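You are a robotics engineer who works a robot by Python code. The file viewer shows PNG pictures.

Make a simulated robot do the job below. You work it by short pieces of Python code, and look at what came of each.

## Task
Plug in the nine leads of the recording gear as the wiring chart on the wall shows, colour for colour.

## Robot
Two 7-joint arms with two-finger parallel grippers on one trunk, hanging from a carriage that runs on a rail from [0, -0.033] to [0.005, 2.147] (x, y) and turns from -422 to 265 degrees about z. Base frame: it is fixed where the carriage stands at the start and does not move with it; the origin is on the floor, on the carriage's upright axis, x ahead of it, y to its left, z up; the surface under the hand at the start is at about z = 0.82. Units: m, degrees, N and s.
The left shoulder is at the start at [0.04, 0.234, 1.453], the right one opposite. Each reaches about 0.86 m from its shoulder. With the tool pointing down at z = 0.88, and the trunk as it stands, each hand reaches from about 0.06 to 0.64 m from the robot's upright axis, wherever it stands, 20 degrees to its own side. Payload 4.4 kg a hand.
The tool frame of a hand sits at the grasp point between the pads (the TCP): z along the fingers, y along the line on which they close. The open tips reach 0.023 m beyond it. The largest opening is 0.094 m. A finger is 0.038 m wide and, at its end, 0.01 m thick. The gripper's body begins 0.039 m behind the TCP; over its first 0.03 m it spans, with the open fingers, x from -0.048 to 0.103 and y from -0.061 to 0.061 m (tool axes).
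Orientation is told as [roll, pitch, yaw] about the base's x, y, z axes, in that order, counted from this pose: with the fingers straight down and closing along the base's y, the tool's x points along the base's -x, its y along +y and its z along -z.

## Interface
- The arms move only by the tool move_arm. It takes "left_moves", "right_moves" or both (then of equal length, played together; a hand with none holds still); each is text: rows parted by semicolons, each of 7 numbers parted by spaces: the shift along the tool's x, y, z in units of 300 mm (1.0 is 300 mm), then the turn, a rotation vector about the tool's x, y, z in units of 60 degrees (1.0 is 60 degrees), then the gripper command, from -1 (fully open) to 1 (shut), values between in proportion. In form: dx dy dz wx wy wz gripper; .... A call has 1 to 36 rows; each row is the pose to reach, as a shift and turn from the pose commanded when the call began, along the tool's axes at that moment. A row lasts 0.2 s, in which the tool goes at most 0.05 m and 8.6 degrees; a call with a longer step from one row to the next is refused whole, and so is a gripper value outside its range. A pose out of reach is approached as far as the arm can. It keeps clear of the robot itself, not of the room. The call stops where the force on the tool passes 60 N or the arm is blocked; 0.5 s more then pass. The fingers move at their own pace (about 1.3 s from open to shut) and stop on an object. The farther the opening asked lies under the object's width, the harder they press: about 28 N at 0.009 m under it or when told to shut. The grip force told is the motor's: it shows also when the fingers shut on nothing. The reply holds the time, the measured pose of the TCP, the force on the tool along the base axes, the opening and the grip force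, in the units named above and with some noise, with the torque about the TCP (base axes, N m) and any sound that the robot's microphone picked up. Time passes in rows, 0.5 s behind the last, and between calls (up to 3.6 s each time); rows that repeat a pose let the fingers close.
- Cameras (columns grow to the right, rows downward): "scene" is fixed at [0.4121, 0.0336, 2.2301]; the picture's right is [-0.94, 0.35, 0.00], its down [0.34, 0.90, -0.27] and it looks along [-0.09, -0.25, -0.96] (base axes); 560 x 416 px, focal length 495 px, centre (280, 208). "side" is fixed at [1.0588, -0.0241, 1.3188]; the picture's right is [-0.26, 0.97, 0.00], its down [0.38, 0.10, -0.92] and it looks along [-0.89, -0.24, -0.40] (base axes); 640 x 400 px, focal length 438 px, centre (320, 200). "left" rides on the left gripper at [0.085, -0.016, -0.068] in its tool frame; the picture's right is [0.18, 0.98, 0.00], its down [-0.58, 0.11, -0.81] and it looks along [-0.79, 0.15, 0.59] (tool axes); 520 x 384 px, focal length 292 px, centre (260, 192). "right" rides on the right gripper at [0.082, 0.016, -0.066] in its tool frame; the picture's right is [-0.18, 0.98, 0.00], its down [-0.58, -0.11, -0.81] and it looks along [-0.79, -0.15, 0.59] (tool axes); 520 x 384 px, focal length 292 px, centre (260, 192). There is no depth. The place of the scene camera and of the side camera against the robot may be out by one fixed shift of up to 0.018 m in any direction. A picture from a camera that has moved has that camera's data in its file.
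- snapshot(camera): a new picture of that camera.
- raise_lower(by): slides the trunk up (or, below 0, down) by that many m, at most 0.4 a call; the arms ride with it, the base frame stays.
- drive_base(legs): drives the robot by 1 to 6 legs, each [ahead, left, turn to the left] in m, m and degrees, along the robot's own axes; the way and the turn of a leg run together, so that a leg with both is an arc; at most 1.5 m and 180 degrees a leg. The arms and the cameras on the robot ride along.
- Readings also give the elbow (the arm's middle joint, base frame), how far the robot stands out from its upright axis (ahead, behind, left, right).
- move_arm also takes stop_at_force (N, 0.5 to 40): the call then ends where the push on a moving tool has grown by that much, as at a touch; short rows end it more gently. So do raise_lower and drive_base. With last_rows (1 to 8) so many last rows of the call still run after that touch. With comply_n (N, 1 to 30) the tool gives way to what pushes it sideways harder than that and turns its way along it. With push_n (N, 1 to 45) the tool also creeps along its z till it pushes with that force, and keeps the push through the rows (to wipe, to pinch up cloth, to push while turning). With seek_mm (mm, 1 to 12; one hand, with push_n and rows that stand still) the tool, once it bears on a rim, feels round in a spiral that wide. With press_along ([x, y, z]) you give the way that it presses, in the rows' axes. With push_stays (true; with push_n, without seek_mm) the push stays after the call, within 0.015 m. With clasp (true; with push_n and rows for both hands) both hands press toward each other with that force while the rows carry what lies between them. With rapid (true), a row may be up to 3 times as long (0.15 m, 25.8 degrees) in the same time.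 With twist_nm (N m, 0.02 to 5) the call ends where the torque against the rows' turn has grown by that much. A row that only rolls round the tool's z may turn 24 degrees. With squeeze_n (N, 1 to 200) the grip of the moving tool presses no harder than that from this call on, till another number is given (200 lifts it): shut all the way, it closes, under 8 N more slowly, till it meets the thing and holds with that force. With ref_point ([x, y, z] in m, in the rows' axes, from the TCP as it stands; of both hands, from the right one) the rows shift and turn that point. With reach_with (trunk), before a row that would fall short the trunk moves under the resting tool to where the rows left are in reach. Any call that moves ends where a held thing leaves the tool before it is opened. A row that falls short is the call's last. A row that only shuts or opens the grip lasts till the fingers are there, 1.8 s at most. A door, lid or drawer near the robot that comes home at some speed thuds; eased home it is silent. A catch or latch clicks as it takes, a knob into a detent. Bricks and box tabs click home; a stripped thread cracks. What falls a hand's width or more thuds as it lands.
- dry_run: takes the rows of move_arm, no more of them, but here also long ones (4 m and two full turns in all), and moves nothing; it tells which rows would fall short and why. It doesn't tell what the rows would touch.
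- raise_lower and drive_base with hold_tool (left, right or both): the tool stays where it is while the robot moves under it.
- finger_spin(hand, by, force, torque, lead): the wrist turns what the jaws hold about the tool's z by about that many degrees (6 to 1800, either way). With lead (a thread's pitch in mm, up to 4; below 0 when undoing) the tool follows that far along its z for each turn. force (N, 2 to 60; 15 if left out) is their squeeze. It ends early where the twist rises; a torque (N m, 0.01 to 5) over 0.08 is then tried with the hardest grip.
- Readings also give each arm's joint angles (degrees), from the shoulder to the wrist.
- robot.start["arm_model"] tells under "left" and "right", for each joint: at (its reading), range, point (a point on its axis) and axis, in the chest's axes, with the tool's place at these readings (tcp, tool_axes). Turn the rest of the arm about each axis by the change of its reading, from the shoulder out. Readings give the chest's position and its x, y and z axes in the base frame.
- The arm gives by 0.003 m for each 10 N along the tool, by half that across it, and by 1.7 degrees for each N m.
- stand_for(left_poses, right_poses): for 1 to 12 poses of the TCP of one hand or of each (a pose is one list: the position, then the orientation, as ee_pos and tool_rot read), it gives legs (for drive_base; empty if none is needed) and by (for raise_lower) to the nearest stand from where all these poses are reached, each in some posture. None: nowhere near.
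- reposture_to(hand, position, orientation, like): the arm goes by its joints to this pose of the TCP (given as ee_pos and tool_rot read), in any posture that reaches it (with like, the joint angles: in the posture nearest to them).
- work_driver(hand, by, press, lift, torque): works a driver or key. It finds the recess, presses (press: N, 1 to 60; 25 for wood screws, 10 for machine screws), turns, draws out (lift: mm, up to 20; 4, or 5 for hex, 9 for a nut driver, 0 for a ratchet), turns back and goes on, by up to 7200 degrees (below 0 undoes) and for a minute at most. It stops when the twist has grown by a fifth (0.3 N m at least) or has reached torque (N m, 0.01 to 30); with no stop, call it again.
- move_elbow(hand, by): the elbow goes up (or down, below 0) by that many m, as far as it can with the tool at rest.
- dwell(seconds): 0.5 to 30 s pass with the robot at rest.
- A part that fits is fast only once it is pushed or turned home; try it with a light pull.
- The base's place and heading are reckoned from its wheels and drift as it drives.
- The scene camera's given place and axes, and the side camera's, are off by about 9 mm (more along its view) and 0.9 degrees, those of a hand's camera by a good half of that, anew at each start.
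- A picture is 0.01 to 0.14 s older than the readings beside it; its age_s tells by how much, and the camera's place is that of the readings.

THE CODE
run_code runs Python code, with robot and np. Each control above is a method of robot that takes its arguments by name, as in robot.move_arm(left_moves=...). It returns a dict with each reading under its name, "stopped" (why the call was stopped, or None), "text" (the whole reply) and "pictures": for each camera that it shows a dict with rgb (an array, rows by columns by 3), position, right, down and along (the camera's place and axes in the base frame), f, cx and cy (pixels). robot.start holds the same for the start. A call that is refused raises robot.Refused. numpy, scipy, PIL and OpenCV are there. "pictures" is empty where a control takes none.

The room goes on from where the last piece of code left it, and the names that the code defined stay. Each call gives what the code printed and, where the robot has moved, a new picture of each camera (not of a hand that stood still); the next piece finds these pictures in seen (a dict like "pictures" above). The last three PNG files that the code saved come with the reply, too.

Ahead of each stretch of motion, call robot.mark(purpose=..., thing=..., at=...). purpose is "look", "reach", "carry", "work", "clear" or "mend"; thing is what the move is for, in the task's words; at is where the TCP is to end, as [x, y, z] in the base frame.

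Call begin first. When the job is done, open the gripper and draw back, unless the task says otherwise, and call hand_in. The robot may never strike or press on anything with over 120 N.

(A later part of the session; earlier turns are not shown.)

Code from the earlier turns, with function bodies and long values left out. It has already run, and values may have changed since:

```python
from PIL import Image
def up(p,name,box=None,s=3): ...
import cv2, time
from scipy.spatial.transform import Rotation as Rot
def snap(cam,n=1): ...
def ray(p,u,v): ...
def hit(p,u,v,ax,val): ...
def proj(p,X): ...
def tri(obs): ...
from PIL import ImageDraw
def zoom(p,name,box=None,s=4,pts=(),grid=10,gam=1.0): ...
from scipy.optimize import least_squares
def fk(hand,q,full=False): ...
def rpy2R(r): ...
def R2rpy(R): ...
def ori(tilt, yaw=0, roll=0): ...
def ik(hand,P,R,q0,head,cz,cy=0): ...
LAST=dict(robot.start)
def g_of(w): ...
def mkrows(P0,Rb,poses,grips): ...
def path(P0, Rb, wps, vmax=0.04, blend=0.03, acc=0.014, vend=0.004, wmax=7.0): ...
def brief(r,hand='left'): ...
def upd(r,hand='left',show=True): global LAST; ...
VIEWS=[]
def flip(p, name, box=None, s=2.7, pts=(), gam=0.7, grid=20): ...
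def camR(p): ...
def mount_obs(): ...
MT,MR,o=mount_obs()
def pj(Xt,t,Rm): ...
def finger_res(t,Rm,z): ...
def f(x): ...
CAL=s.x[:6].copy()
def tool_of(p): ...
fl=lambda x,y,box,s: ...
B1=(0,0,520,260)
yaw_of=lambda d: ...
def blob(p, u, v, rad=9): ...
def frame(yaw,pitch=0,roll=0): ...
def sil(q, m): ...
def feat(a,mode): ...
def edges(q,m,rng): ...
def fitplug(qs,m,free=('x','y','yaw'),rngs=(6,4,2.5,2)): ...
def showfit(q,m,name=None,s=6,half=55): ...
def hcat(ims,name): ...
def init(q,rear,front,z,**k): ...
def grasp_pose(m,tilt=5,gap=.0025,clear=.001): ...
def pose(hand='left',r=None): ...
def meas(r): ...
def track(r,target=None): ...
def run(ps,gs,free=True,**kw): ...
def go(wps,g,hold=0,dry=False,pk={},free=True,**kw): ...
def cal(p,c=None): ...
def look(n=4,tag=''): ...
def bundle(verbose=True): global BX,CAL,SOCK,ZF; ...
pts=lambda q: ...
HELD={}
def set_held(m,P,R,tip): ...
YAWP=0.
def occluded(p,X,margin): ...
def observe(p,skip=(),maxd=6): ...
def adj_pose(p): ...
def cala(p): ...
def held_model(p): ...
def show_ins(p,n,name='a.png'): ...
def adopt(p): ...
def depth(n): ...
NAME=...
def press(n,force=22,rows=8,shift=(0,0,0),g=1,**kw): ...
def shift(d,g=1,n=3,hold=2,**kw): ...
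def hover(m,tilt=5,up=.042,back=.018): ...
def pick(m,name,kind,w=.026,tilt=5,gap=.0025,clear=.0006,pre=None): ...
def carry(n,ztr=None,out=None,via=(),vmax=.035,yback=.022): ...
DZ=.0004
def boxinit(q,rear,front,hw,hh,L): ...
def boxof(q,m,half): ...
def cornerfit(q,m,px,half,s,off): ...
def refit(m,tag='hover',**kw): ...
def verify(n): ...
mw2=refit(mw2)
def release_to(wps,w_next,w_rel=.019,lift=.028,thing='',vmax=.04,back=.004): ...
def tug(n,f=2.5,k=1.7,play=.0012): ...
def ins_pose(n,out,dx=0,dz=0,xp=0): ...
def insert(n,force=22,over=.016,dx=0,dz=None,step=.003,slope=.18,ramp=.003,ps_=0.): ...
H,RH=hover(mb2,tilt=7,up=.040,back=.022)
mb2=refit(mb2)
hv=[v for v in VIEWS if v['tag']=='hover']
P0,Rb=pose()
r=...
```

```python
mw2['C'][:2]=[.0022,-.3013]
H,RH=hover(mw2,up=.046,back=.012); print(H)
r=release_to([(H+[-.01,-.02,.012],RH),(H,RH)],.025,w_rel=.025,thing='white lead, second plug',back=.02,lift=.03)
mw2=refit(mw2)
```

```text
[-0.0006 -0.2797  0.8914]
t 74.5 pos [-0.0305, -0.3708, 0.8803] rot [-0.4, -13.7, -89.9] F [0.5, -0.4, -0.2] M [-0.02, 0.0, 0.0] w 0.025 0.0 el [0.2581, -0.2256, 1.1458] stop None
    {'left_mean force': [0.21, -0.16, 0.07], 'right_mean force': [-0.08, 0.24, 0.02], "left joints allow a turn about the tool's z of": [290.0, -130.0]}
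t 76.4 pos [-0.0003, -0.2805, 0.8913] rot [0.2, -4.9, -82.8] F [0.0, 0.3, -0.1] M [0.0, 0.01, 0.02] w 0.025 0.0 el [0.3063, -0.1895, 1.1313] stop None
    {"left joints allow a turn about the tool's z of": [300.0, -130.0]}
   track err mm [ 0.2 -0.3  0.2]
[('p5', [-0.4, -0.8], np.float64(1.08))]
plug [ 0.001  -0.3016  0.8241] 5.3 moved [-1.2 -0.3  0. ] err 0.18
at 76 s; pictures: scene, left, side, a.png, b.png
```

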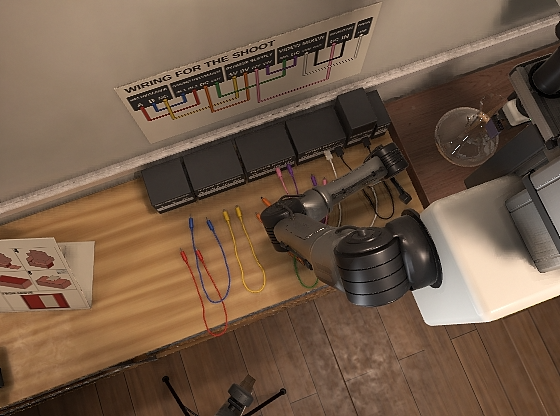

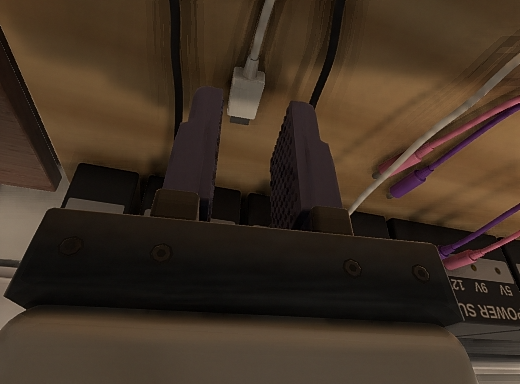

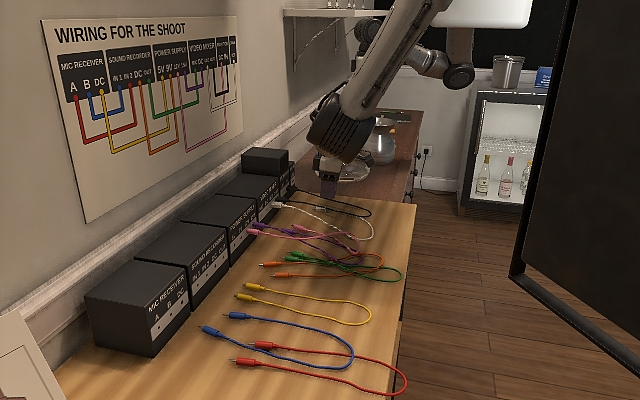

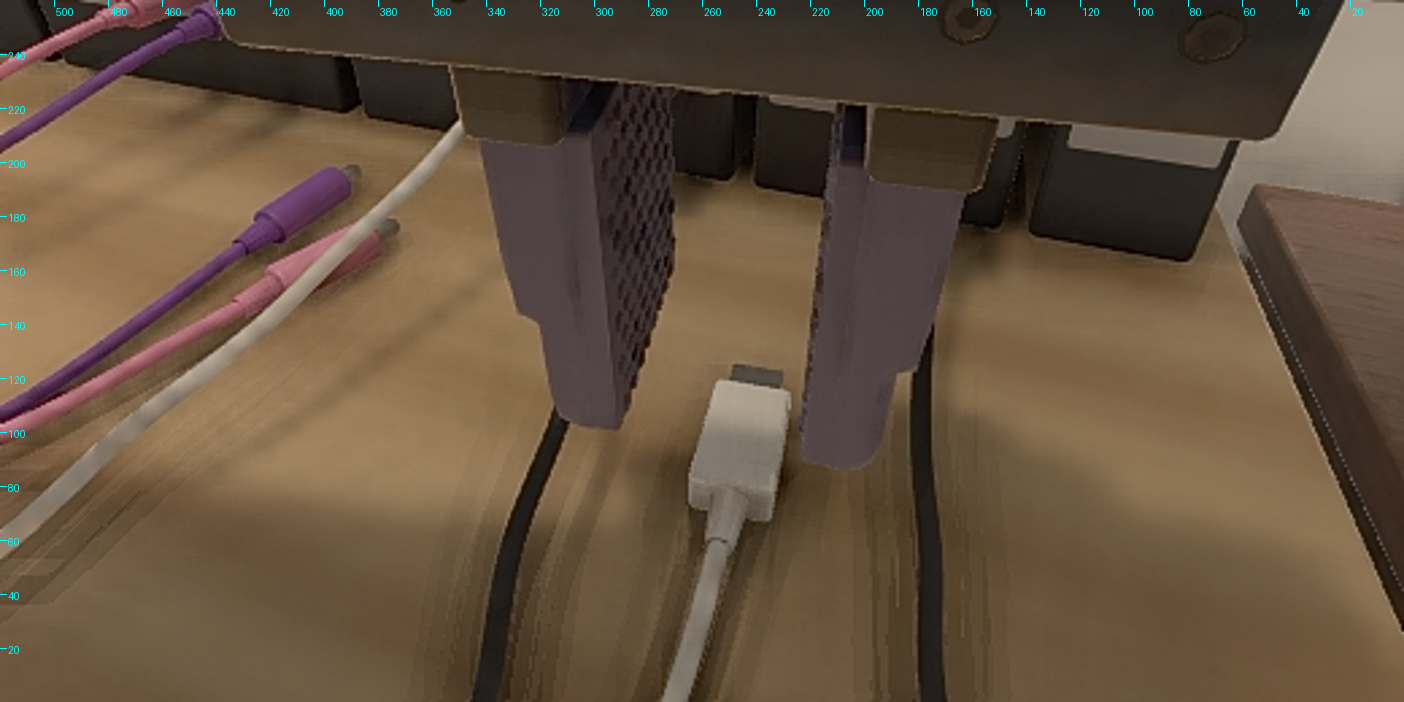

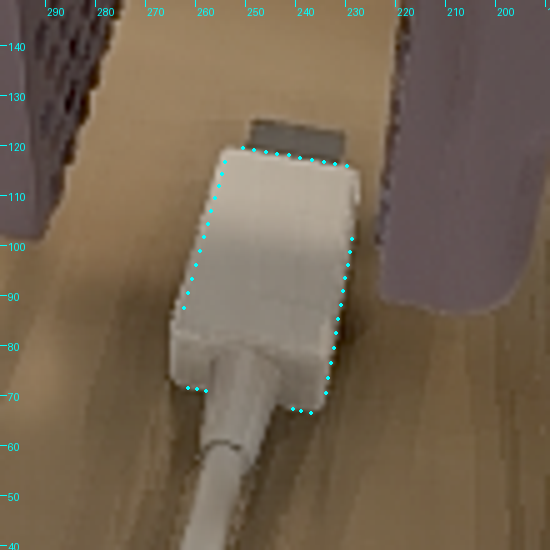

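```python
q=cala(VIEWS[-1])
for z in (.835,.85): print(hit(q,*fl(925,440,B1,2.7),2,z),hit(q,*fl(520,500,B1,2.7),2,z))
mw2.update(hw=.0083,hh=.0045,L=.0271); mw2['C'][2]=.8240
t=fitplug([q],mw2,free=('x','y','yaw','roll','hw')); print(t)
mw2=fitplug([q],mw2); print(mw2)
r=pick(mw2,'white','u',w=.025,tilt=10,gap=.003,clear=.0003)
assert r['left_grip_width']>.013
p=carry('dUSB',ztr=.018,yback=.025)
```

```text
[-0.0342 -0.3052  0.835 ] [ 0.0338 -0.2681  0.835 ]
[-0.0329 -0.2911  0.85  ] [ 0.0267 -0.2585  0.85  ]
{'C': array([ 0.0014, -0.3016,  0.824 ]), 'yaw': np.float64(5.464814642482812), 'L': 0.0271, 'hw': np.float64(0.00840093601851227), 'hh': 0.0045, 'err': 0.08819088889734505, 'roll': np.float64(-0.49920425979238753)}
{'C': array([ 0.0014, -0.3016,  0.824 ]), 'yaw': np.float64(5.271597558193589), 'L': 0.0271, 'hw': 0.0083, 'hh': 0.0045, 'err': 0.16585920960944026}
t 78.7 pos [0.0003, -0.2892, 0.8462] rot [-0.1, -9.9, -84.6] F [0.0, 0.5, 0.1] M [-0.02, -0.01, -0.03] w 0.0162 27.9 el [0.2904, -0.1759, 1.1256] stop None
    {'left_mean force': [0.48, 0.09, 0.87], 'right_mean force': [0.15, 0.06, 0.03], "left joints allow a turn about the tool's z of": [300.0, -130.0]}
   track err mm [0.  0.7 0. ]
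held front [-0.0215  0.      0.0262] tilt 9.999999999999998
t 81.0 pos [-0.0822, -0.3711, 0.8858] rot [-0.1, -10.3, -89.8] F [1.1, -0.1, -0.7] M [0.04, 0.01, 0.02] w 0.0162 28.6 el [0.2054, -0.2278, 1.1531] stop None
    {"left joints allow a turn about the tool's z of": [280.0, -120.0]}
   track err mm [ 0.  -0.5 -0.6]
[('mDC', [1.2, 0.3], np.float64(1.06))]
CAL [ 0.0004  0.0034 -0.0055] [ 0.0527 -0.2631 -0.2382] sp,y,sl,z,zs [ 0.034  -0.4099 -0.0011  0.864  -0.0007] sd [0.0001 0.0009 0.002  0.0009 0.0011] ux [ 0.592   0.4705  0.3154  0.1601  0.005  -0.0823] cost 23.66435951716315 293
adj [-0.3 -0.1 -0.1]
tip-socket mm [-0.4  5.5 -0. ]
at 81 s; pictures: scene, left, side, a.png
```

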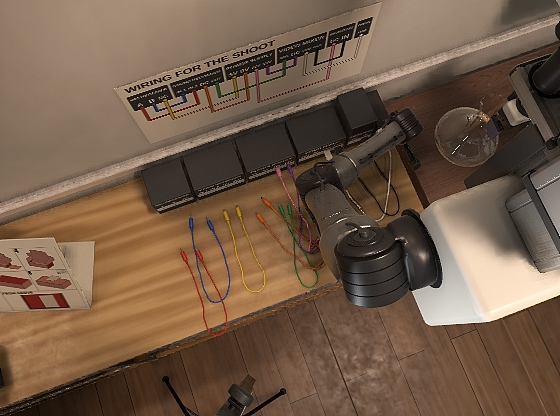

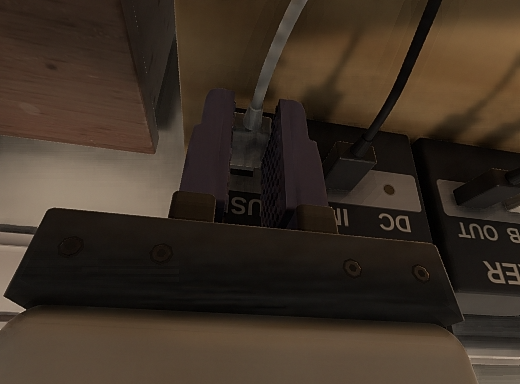

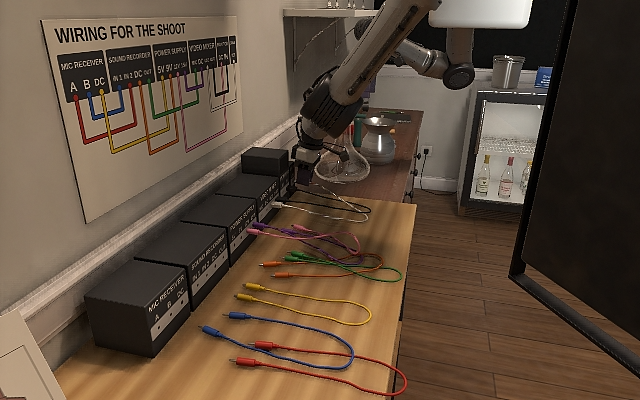

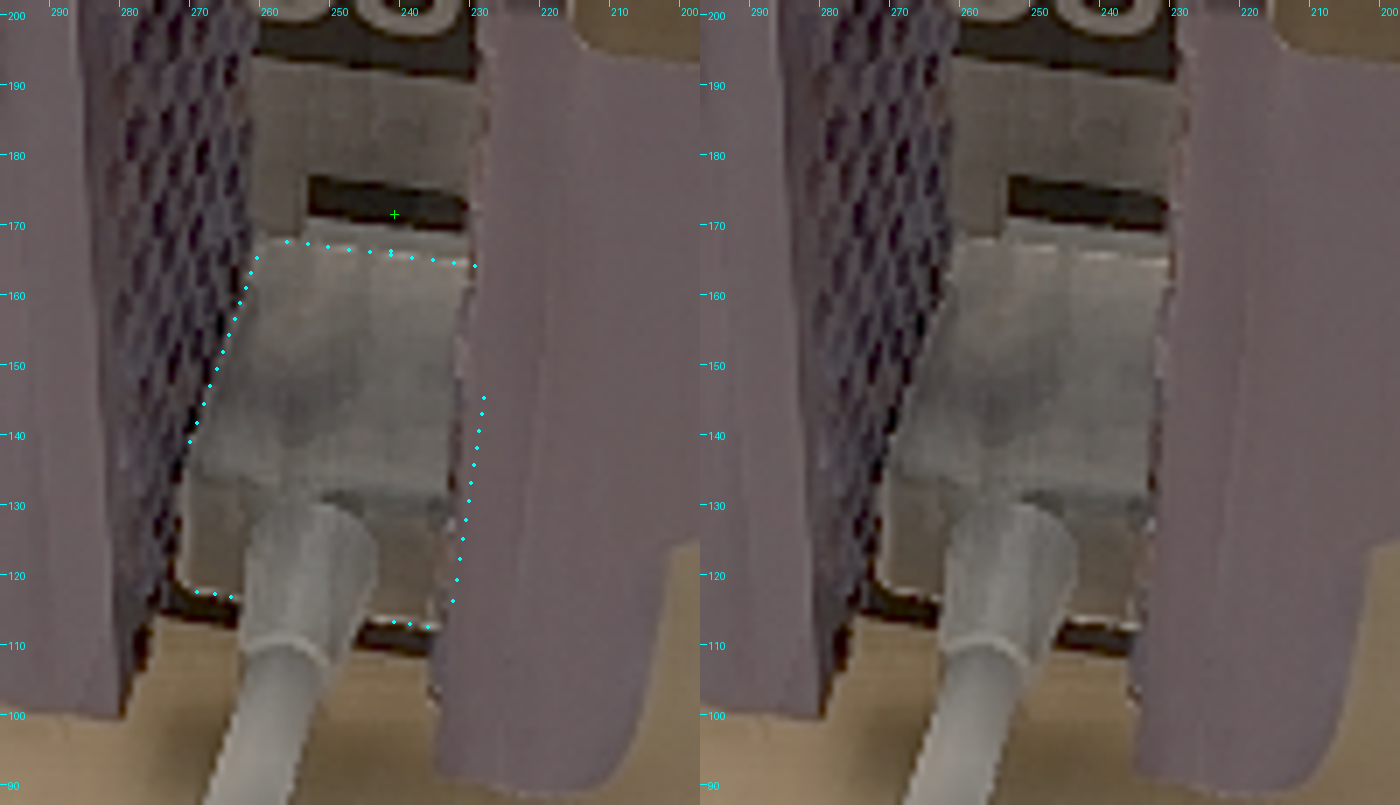

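```python
hvp=[v for v in VIEWS if v['tag']=='hover'][-1]
r,e=insert('dUSB',force=19,dz=.0002,slope=.16)
if r.get('heard')=='snap' : r,e=tug('dUSB')
p=verify('dUSB')
qq=cala(hvp)
def rinit(q,rear,front,r=.0059,L=.0272): return init(q,fl(*rear,B1,2.7),fl(*front,B1,2.7),.8255,r=r,L=L)
mpk1=rinit(qq,(283,282),(370,238)); mpu2=fitplug([qq],rinit(qq,(270,225),(338,181))); print(mpk1,mpu2)
```

```text
t 83.6 pos [-0.082, -0.3842, 0.8853] rot [0.2, -8.8, -89.9] F [1.2, 7.2, 0.3] M [0.05, -0.06, 0.03] w 0.0162 28.0 el [0.199, -0.2342, 1.1536] stop stopped in row 10 (left hand): the force on the tool changed by as much as was asked; the commanded pose now lies on the row's line, as far along as the tool got
    {"left joints allow a turn about the tool's z of": [270.0, -120.0], 'heard': 'snap', 'stopped in row 10 (left hand)': "the force on the tool changed by as much as was asked; the commanded pose now lies on the row's line, as far along as the tool got"}
   shoulder-socket mm [ 0.4  0.4 -1.5]
t 84.7 pos [-0.0818, -0.3844, 0.8859] rot [-0.1, -10.1, -90.1] F [-2.5, -5.0, -3.5] M [-0.04, 0.08, -0.1] w 0.0162 27.8 el [0.203, -0.2309, 1.1534] stop None
    {'left_mean force': [-3.28, -5.36, -3.28], 'right_mean force': [-0.02, 0.1, -0.1], "left joints allow a turn about the tool's z of": [280.0, -120.0]}
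   shoulder-socket mm [ 0.4 -0.3 -0.3]
tip-socket mm [ 0.6 -8.1 -0.3]
   seated gap mm -0.1
{'C': array([ 0.1265, -0.326 ,  0.8255]), 'yaw': np.float64(-19.22616737108806), 'r': 0.0059, 'L': 0.0272} {'C': array([ 0.1521, -0.3467,  0.8255]), 'yaw': np.float64(-0.7109813572846714), 'r': 0.0059, 'L': 0.0272, 'err': 0.07851000790734411}
at 85 s; pictures: scene, left, side, a.png
```

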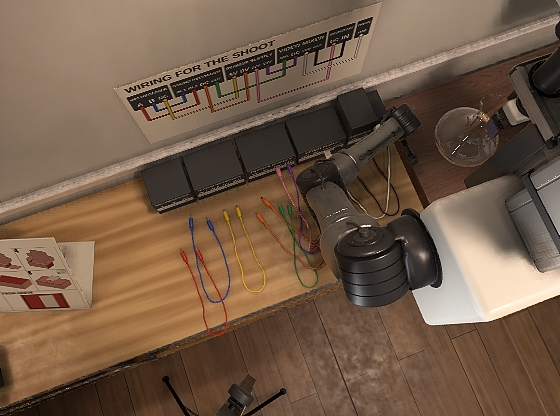

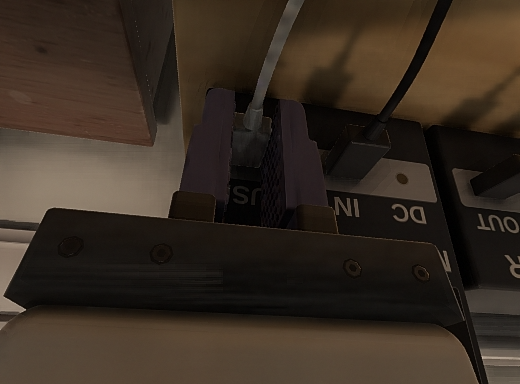

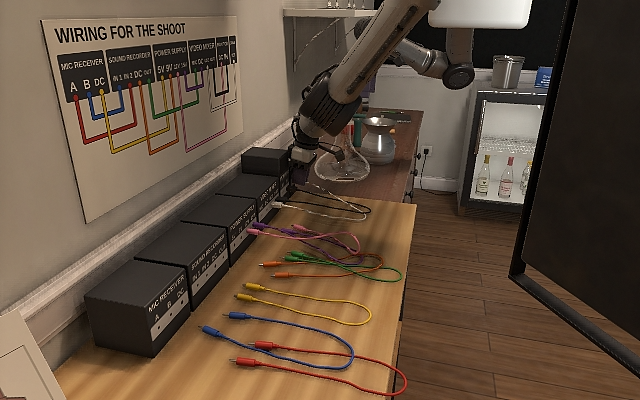

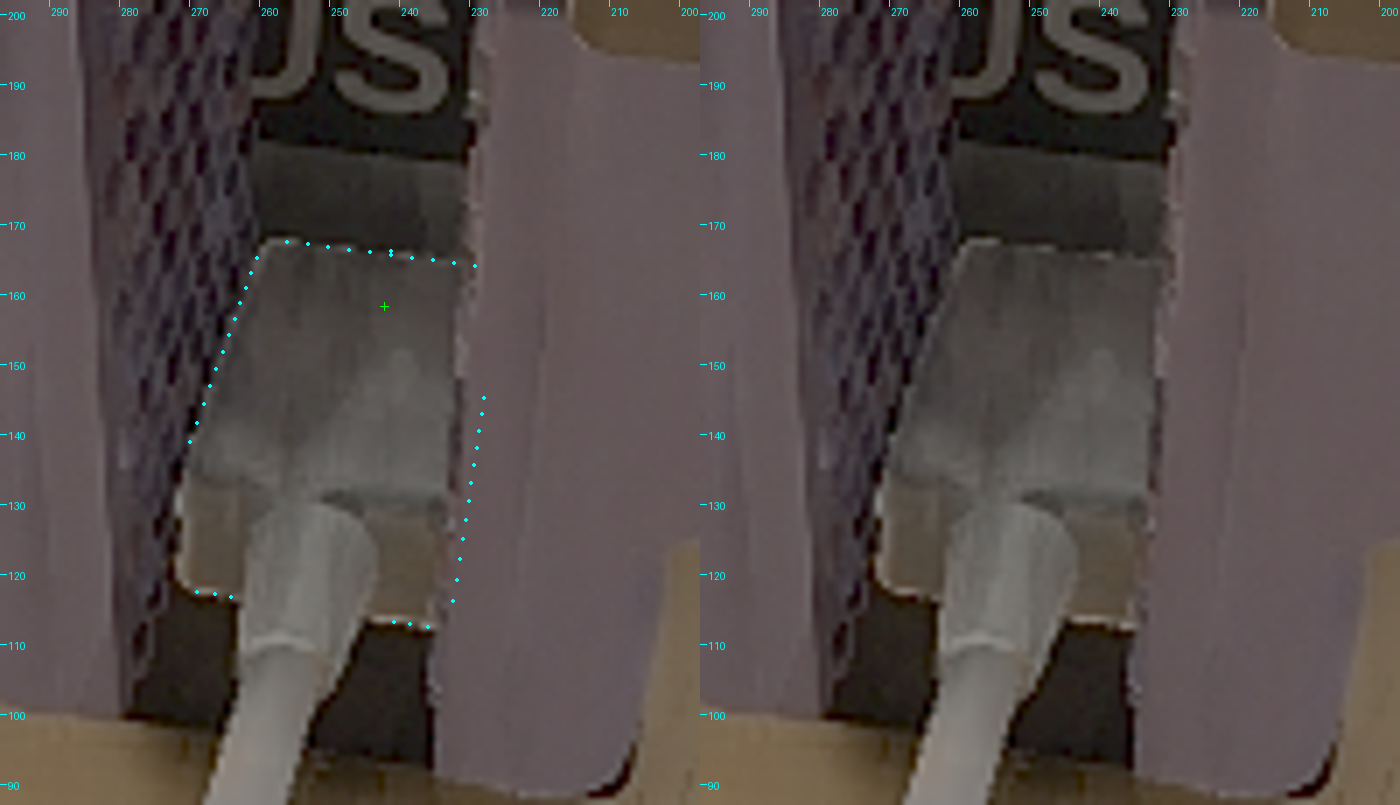

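```python
H,RH=hover(mpk1,tilt=7,up=.046,back=.022); print(H)
r=release_to([(np.array([-.07,-.335,.92]),ori(9,0)),(np.r_[H[0]-.04,H[1]-.005,.912],RH),(H,RH)],.022,w_rel=.023,thing='pink lead, second plug',back=.012)
mpk1=refit(mpk1)
```

```text
[ 0.1373 -0.2952  0.8919]
t 86.3 pos [-0.0818, -0.3844, 0.8858] rot [-0.1, -10.2, -90.1] F [-0.7, -0.1, -0.6] M [-0.02, -0.04, 0.01] w 0.023 0.0 el [0.203, -0.2309, 1.1534] stop None
    {'left_mean force': [-0.11, -0.2, 0.12], 'right_mean force': [0.2, 0.08, -0.14], "left joints allow a turn about the tool's z of": [280.0, -120.0]}
t 88.9 pos [0.1396, -0.2961, 0.891] rot [0.2, -6.8, -109.1] F [0.5, -0.2, -0.6] M [0.0, 0.01, 0.06] w 0.0218 0.0 el [0.4286, -0.1853, 1.1842] stop None
    {"left joints allow a turn about the tool's z of": [280.0, -180.0]}
   track err mm [ 2.1 -0.8 -0.8]
[('p9', [1.3, -1.7], np.float64(1.01))]
plug [ 0.1279 -0.3248  0.8255] -17.8 moved [1.4 1.2 0. ] err 0.13
at 89 s; pictures: scene, left, side, a.png, b.png
```

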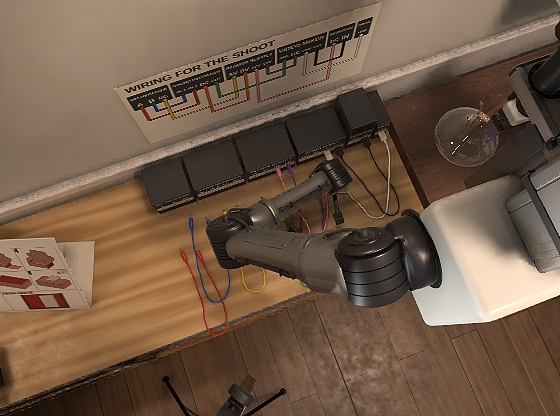

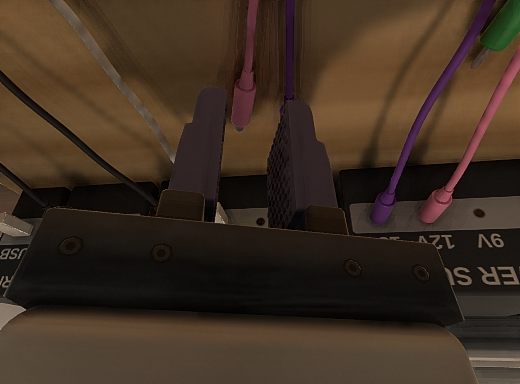

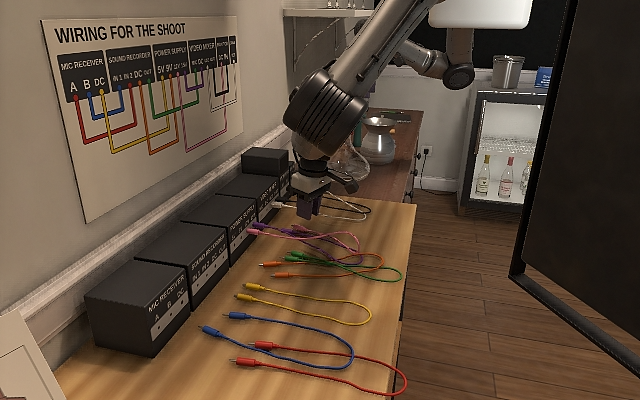

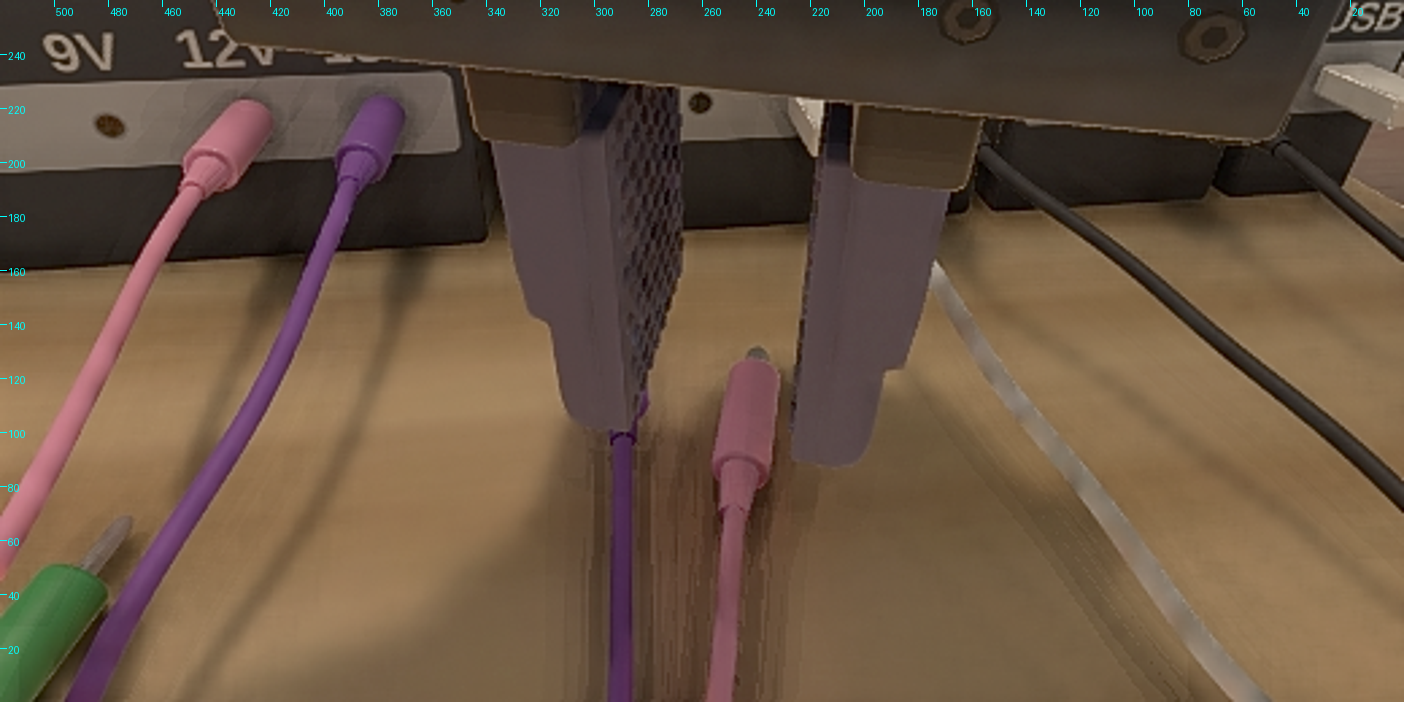

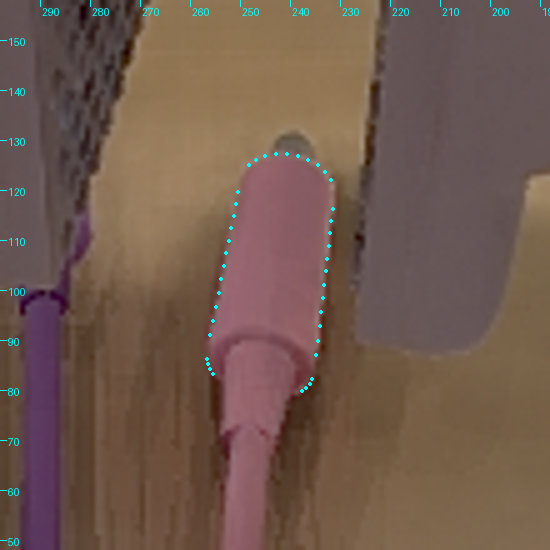

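```python
def topdown(q,c,half=.06,z=.8225,s=6000,feet=(),name=None,yaw=0):
    n=int(2*half*s); g=(np.arange(n)+.5)/s-half; d,sd,_=frame(yaw)
    X=np.array([c[0],c[1],z])-g[None,:,None]*sd-g[:,None,None]*d
    U=proj(q,X); im=cv2.remap((255*(q['rgb']/255.)**.6).astype(np.uint8),(U[...,0]-.5).astype(np.float32),(U[...,1]-.5).astype(np.float32),cv2.INTER_CUBIC)
    im=Image.fromarray(im); dr=ImageDraw.Draw(im); to=lambda P:((half-(P-[c[0],c[1],z])@sd)*s,(half-(P-[c[0],c[1],z])@d)*s)
    for G,R,w in feet:
        for sg in(-1,1):
            dr.polygon([to(G+R@np.array([x,sg*y,.023])) for x,y in((.019,w/2),(.019,w/2+.01),(-.019,w/2+.01),(-.019,w/2))],outline=(0,255,255))
    for k in range(-int(half*100),int(half*100)+1): dr.line([((half+k*.01)*s,0),((half+k*.01)*s,8)],fill=(0,255,255)); dr.line([(0,(half+k*.01)*s),(8,(half+k*.01)*s)],fill=(0,255,255))
    if name: im.save(name)
    return im
q=cala(VIEWS[-1]); G,RG=grasp_pose(mpk1,6.5,.0165,.0003)
topdown(q,G,feet=[(G,RG,.017)],name='a.png',yaw=mpk1['yaw'])
d,sd,_=frame(mpk1['yaw'])
for xy in [(623,440),(621,550),(619,690)]:
    X=hit(q,*fl(*xy,B1,2.7),2,.8225 if xy[1]>500 else .8245)-mpk1['C']; print(X@d-.0136,X@sd)
```

```text
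-0.022642925322931634 0.025457354491467916
-0.046634911877692586 0.019744580650833583
-0.07077634407286983 0.01382189900127431
at 89 s; pictures: a.png
```

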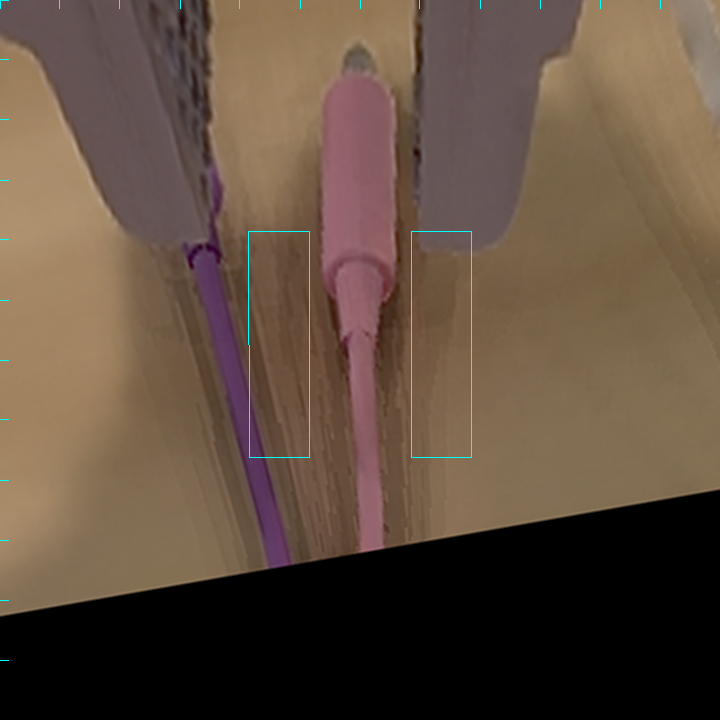

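```python
def turned(m,dy,about=0.,side=0.):
    d,sd,_=frame(m['yaw']); piv=m['C']+d*about; k=dict(m); k['yaw']=m['yaw']+dy; d2,s2,_=frame(k['yaw']); k['C']=piv-d2*about+s2*side; return k
mm=turned(mpk1,6,-.0085)
r=pick(mm,'pink','d',w=.018,tilt=6,gap=.0168,clear=.0003)
assert r['left_grip_width']>.009
HELD['xp']=5.
p=carry('mDC',ztr=.020,yback=.028)
```

```text
t 91.0 pos [0.1315, -0.3008, 0.8479] rot [-0.1, -6.1, -101.4] F [-0.1, -0.2, 0.3] M [0.04, -0.01, -0.01] w 0.0106 28.0 el [0.4023, -0.1763, 1.1602] stop None
    {'left_mean force': [-0.2, -0.14, -0.2], 'right_mean force': [0.2, 0.19, -0.11], "left joints allow a turn about the tool's z of": [280.0, -180.0]}
   track err mm [-2.6  0.6  2.5]
held front [-0.0359  0.      0.0233] tilt 6.000000000000001
t 93.4 pos [0.0034, -0.3548, 0.8804] rot [-0.5, -10.8, -90.4] F [0.9, 0.7, 0.0] M [-0.03, -0.01, -0.05] w 0.0106 27.9 el [0.2954, -0.2122, 1.1434] stop None
    {"left joints allow a turn about the tool's z of": [290.0, -140.0]}
   track err mm [-1.5  0.4  0.6]
[('vMIC', [1.3, 0.7], np.float64(1.03)), ('vDC', [1.3, 0.5], np.float64(1.05))]
CAL [ 0.0003  0.0034 -0.0053] [ 0.0603 -0.2753 -0.2343] sp,y,sl,z,zs [ 0.034  -0.4101 -0.001   0.8638 -0.0008] sd [0.0001 0.0008 0.0019 0.0009 0.0011] ux [ 0.592   0.4706  0.3155  0.1602  0.005  -0.0822] cost 26.447135060140088 319
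adj [-0.4 -0.2 -0.3]
tip-socket mm [-1.1  5.9  0.4]
at 93 s; pictures: scene, left, side, a.png
```

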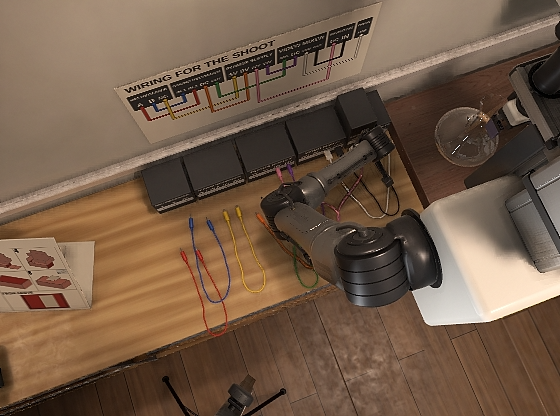

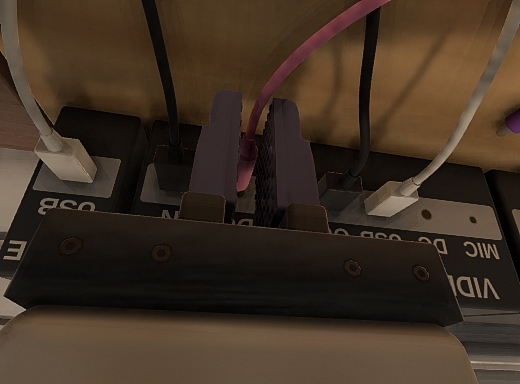

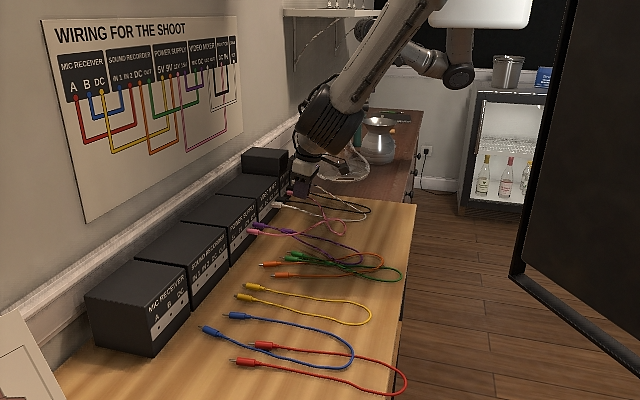

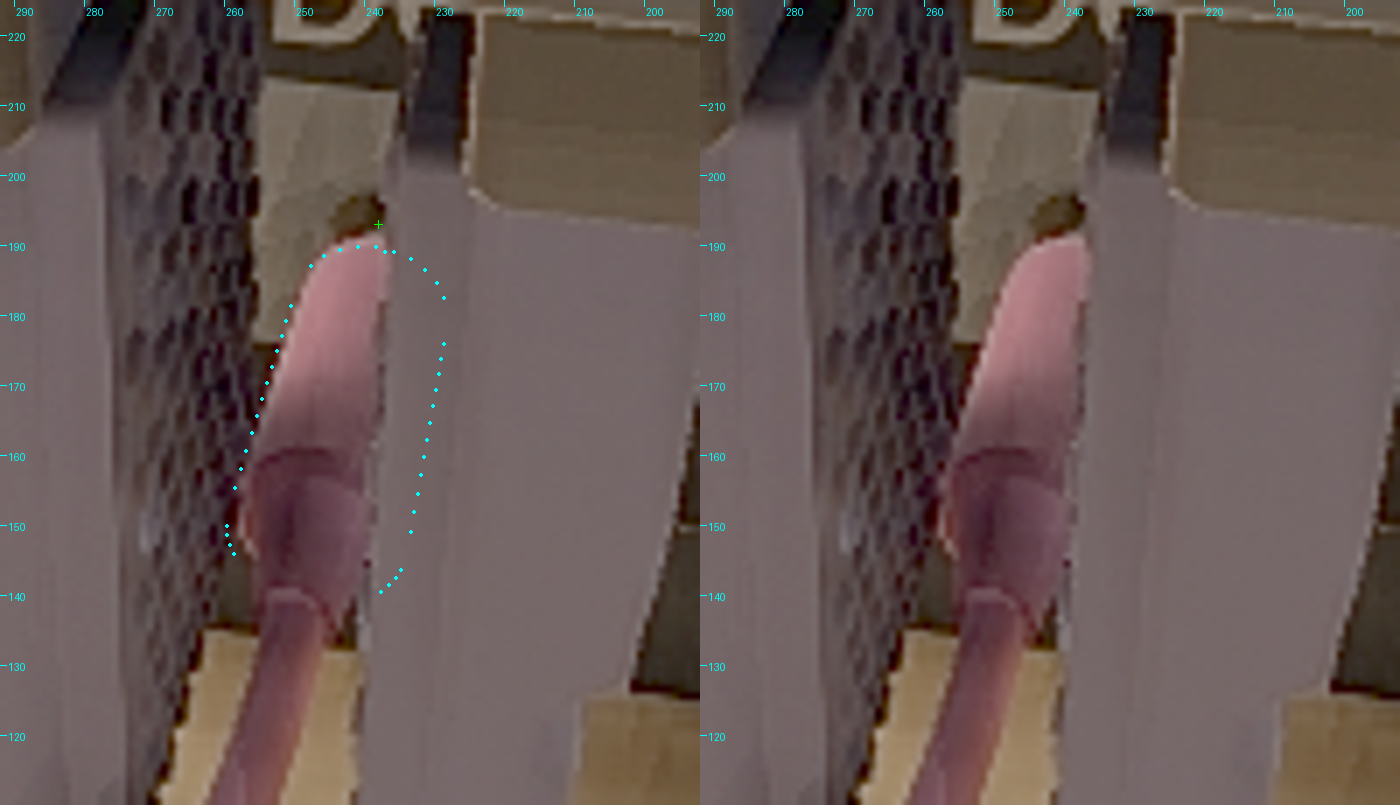

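```python
tc=MT+CAL[:3]; Rm=Rot.from_rotvec(CAL[3:]).as_matrix()@MR
def featv(f,tilt,FE):
    t=np.radians(tilt); a=np.array([-np.cos(t),0,np.sin(t)]); u=np.array([-np.sin(t),0,-np.cos(t)]); s=np.array([0,1.,0])
    out=[]
    for l,r in FE:
        an=np.linspace(-1.2,1.2,49); U=pj(f-a*l+r*(np.cos(an)[:,None]*u+np.sin(an)[:,None]*s),tc,Rm); out.append(U[np.argmax(U[:,1])])
    return np.array(out)
FE=[(0.0005,.0056),(.0272,.0054),(.0385,.0029)]
ref=featv(np.array([-.0216,0,.0214]),5,FE); print(ref)
pp=[v for v in VIEWS if v['tag']=='pre p12'][0]
hcat([flip(pp,None,(230,100,275,200),9,ref,gam=.5,grid=5),flip(p,None,(225,120,270,220),9,featv(HELD['f'],6,FE),gam=.5,grid=5),flip(p,None,(225,170,255,205),22,gam=.5,grid=5)],'a.png')
print(featv(HELD['f'],6,FE))
```

```text
[[244.1681 174.4589]
 [254.1989 137.0401]
 [258.2443 111.7042]]
[[240.2983 188.8155]
 [248.0496 158.3489]
 [251.8993 137.3518]]
at 93 s; pictures: a.png
```

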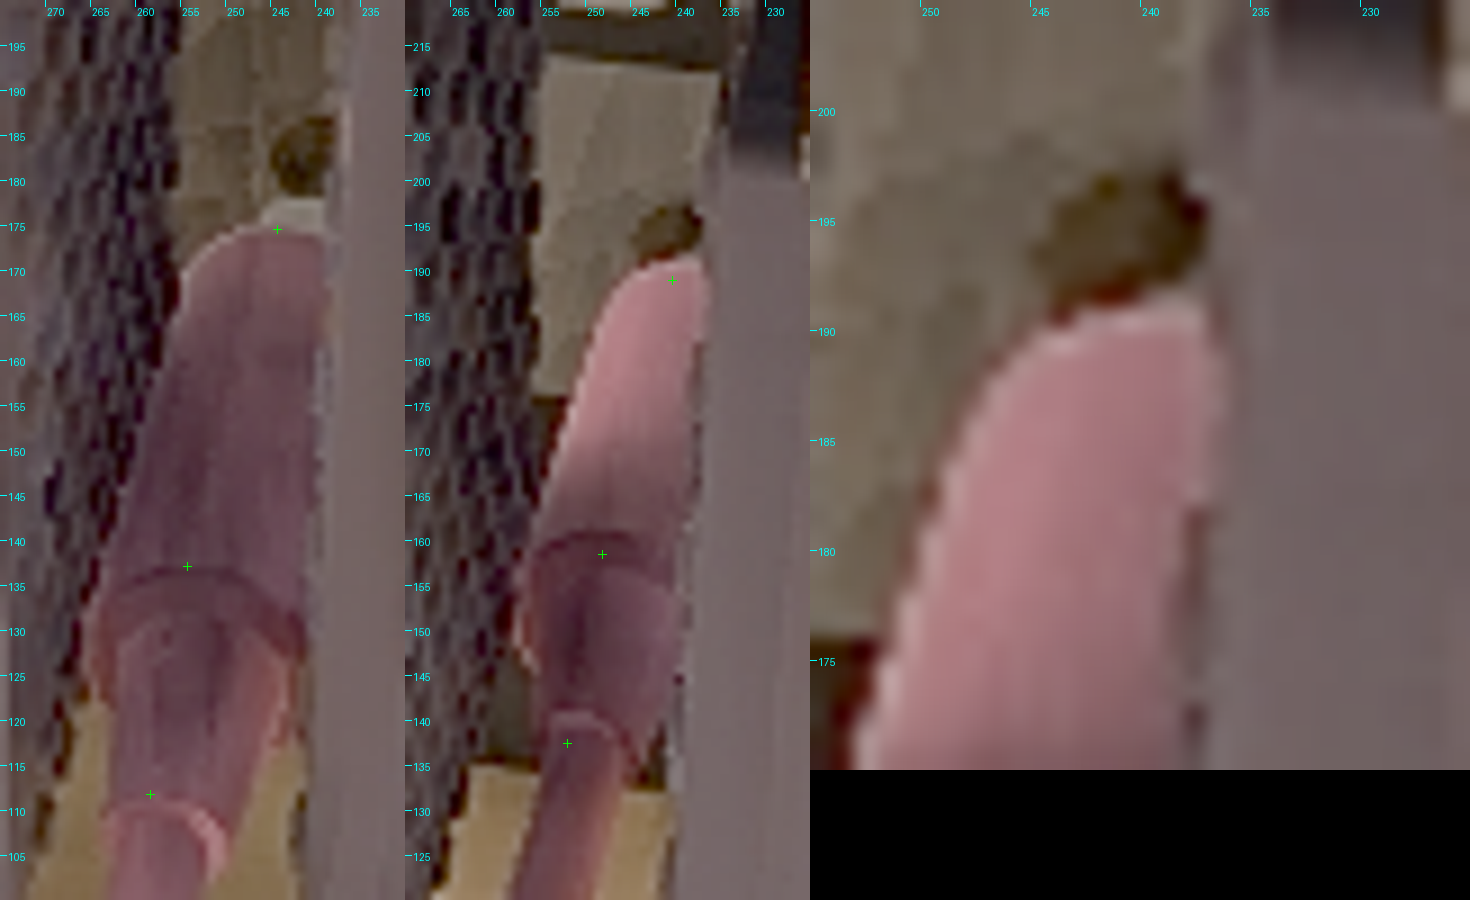

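```python
def solve_held(vm,prior=(.0015,.0008,2.)):
    t0=np.degrees(np.arctan2(HELD['a'][2],-HELD['a'][0])); bias=np.array([174.8,137.0,110.8])-ref[:,1]
    def put(x):
        t=np.radians(t0); a=np.array([-np.cos(t),0,np.sin(t)]); u=np.array([-np.sin(t),0,-np.cos(t)])
        t1=t0+x[2]; a1=np.array([-np.cos(np.radians(t1)),0,np.sin(np.radians(t1))])
        return HELD['f']-a*.022+a*x[0]+u*x[1]+a1*.022,t1,a1
    def f(x):
        ff,t1,_=put(x); return np.r_[(featv(ff,t1,FE)[:,1]+bias-vm)/.3,x/np.array(prior)]
    s=least_squares(f,[0,0,0],x_scale=[.001,.001,1],diff_step=None); print('fwd,up,nose-down',s.x,np.round(s.fun,1),'sd',np.sqrt(np.diag(np.linalg.inv(s.jac.T@s.jac))))
    return put(s.x)
for pr in [(.0015,.0008,2.),(.003,.0015,1.),(.003,.002,4.)]: print(solve_held(np.array([190.7,161.0,141.0]),pr))
print(HELD['f'])
```

```text
fwd,up,nose-down [0.0019 0.0002 1.3703] [-0.5  1.8 -1.4  1.2  0.3  0.7] sd [0.0009 0.0006 0.4786]
(array([-0.0377,  0.    ,  0.0238]), np.float64(7.370310359525183), array([-0.9917,  0.    ,  0.1283]))
fwd,up,nose-down [ 0.0035 -0.0009  0.7268] [-0.2  1.6 -1.3  1.2 -0.6  0.7] sd [0.0015 0.001  0.5796]
(array([-0.0392,  0.    ,  0.0248]), np.float64(6.726779332879925), array([-0.9931,  0.    ,  0.1171]))
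fwd,up,nose-down [ 0.003  -0.0006  0.9875] [-0.5  1.7 -1.2  1.  -0.3  0.2] sd [0.0019 0.0013 0.7723]
(array([-0.0388,  0.    ,  0.0246]), np.float64(6.9874918212662145), array([-0.9926,  0.    ,  0.1217]))
[-0.0359  0.      0.0233]
at 93 s; pictures: none, as the robot has not moved
```

```python
HELD['f']=np.array([-.0385,0,.0244]); HELD['a']=np.array([-np.cos(np.radians(7)),0,np.sin(np.radians(7))]); HELD['xp']=3.7
r,e=insert('mDC',force=17,dz=.0002,ps_=90,slope=.17)
if r.get('heard')=='snap' : r,e=tug('mDC',f=2)
p=verify('mDC')
```

```text
t 95.9 pos [0.0052, -0.3664, 0.8802] rot [0.1, -10.5, -89.8] F [0.8, 4.9, -1.1] M [0.19, 0.0, 0.04] w 0.0106 27.6 el [0.2882, -0.2171, 1.141] stop stopped in row 10 (left hand): the force on the tool changed by as much as was asked; the commanded pose now lies on the row's line, as far along as the tool got
    {"left joints allow a turn about the tool's z of": [290.0, -140.0], 'heard': 'snap', 'stopped in row 10 (left hand)': "the force on the tool changed by as much as was asked; the commanded pose now lies on the row's line, as far along as the tool got"}
   shoulder-socket mm [ 0.6  1.5 -0.9]
t 97.0 pos [0.0054, -0.3659, 0.8798] rot [0.1, -12.0, -89.7] F [-0.6, -2.2, -1.5] M [0.05, -0.03, -0.04] w 0.0106 28.1 el [0.2884, -0.2148, 1.1448] stop None
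    {'left_mean force': [-0.96, -1.45, -0.99], 'right_mean force': [0.17, -0.44, -0.01], "left joints allow a turn about the tool's z of": [290.0, -140.0]}
   shoulder-socket mm [ 0.8  1.4 -0. ]
tip-socket mm [ 0.4 -8.5  0.9]
   seated gap mm 1.0
at 97 s; pictures: scene, left, side, a.png
```

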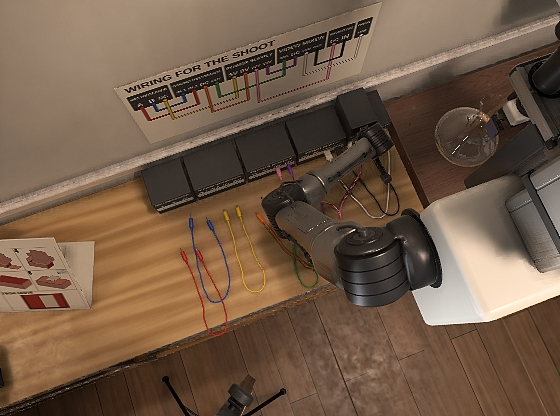

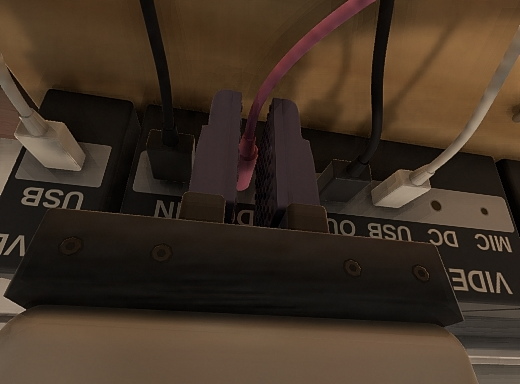

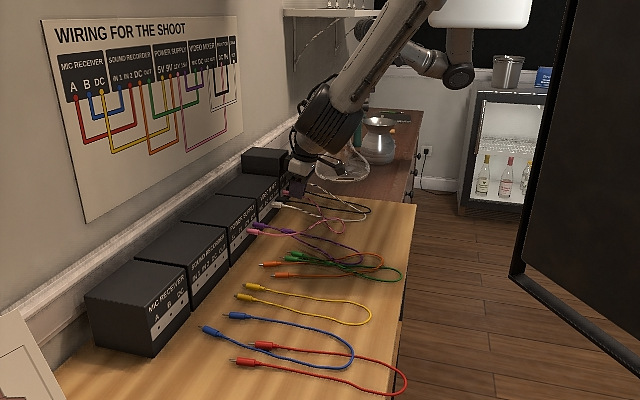

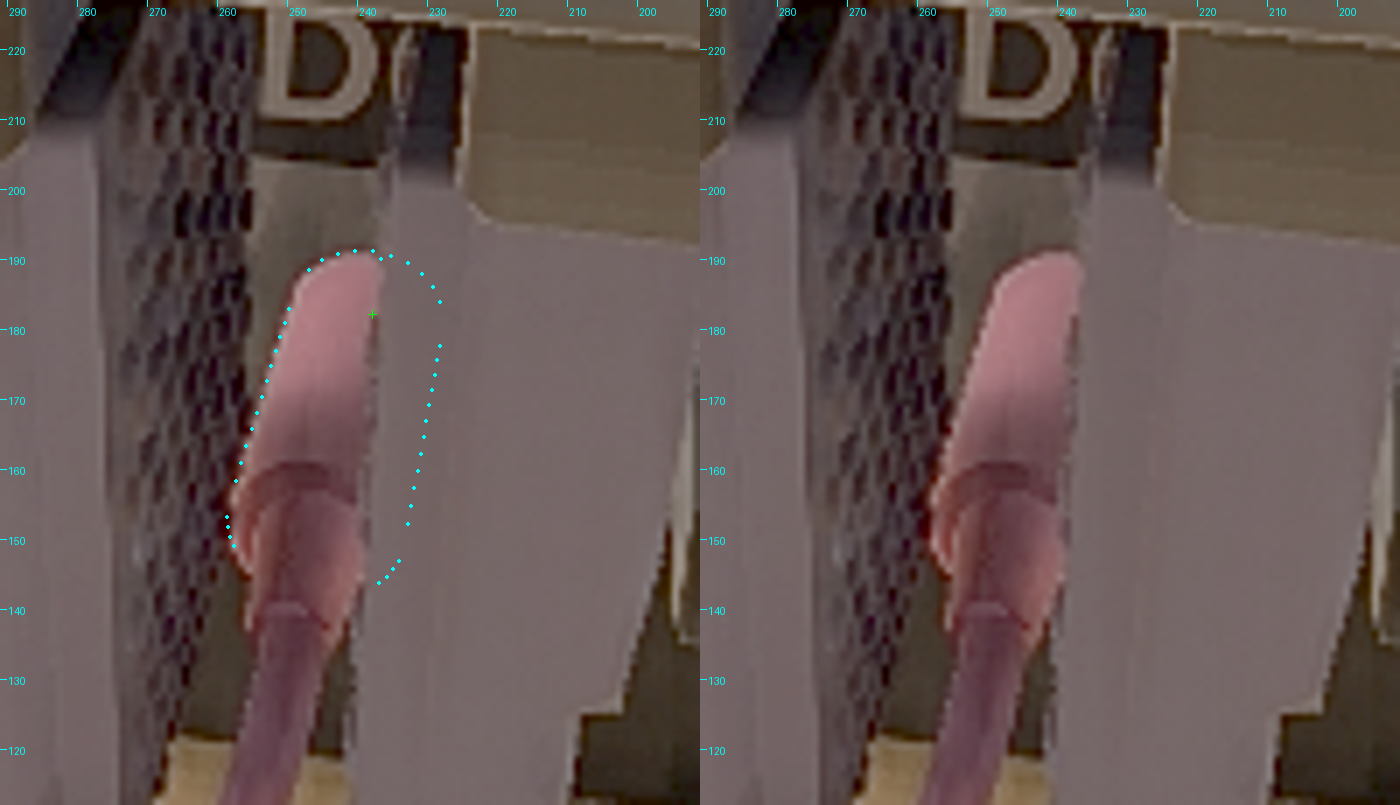

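```python
H,RH=hover(mpu2,up=.050,back=.012); print(H)
r=release_to([(np.r_[H[0]-.05,H[1]-.005,.918],RH),(H,RH)],.024,w_rel=.018,thing='purple lead, second plug',back=.018,lift=.032)
mpu2=refit(mpu2)
zoom(snap('side',4),'c.png',(230,165,420,300),7,gam=.7)
```

```text
[ 0.1524 -0.3249  0.8954]
t 97.8 pos [0.0059, -0.3649, 0.8807] rot [0.0, -11.8, -89.8] F [0.7, -0.3, 0.5] M [-0.02, -0.01, -0.01] w 0.0179 0.1 el [0.2933, -0.2106, 1.1398] stop None
    {'left_mean force': [-0.25, -1.37, -0.34], 'right_mean force': [0.11, -0.15, -0.12], "left joints allow a turn about the tool's z of": [290.0, -140.0]}
t 99.9 pos [0.153, -0.3268, 0.8956] rot [0.1, -5.1, -90.8] F [0.0, 0.5, -0.7] M [0.0, 0.0, -0.02] w 0.0237 0.2 el [0.4247, -0.1774, 1.1779] stop None
    {"left joints allow a turn about the tool's z of": [280.0, -170.0]}
   track err mm [ 0.5 -1.6  0.4]
[('rOUT', [0.9, -0.2], np.float64(1.06)), ('p5', [0.8, -0.3], np.float64(1.06)), ('p9', [0.8, -0.4], np.float64(1.05)), ('vMIC', [1.1, -0.5], np.float64(0.94))]
plug [ 0.1533 -0.3469  0.8255] -3.1 moved [ 1.2 -0.2  0. ] err 0.18
at 100 s; pictures: scene, left, side, a.png, b.png, c.png
```

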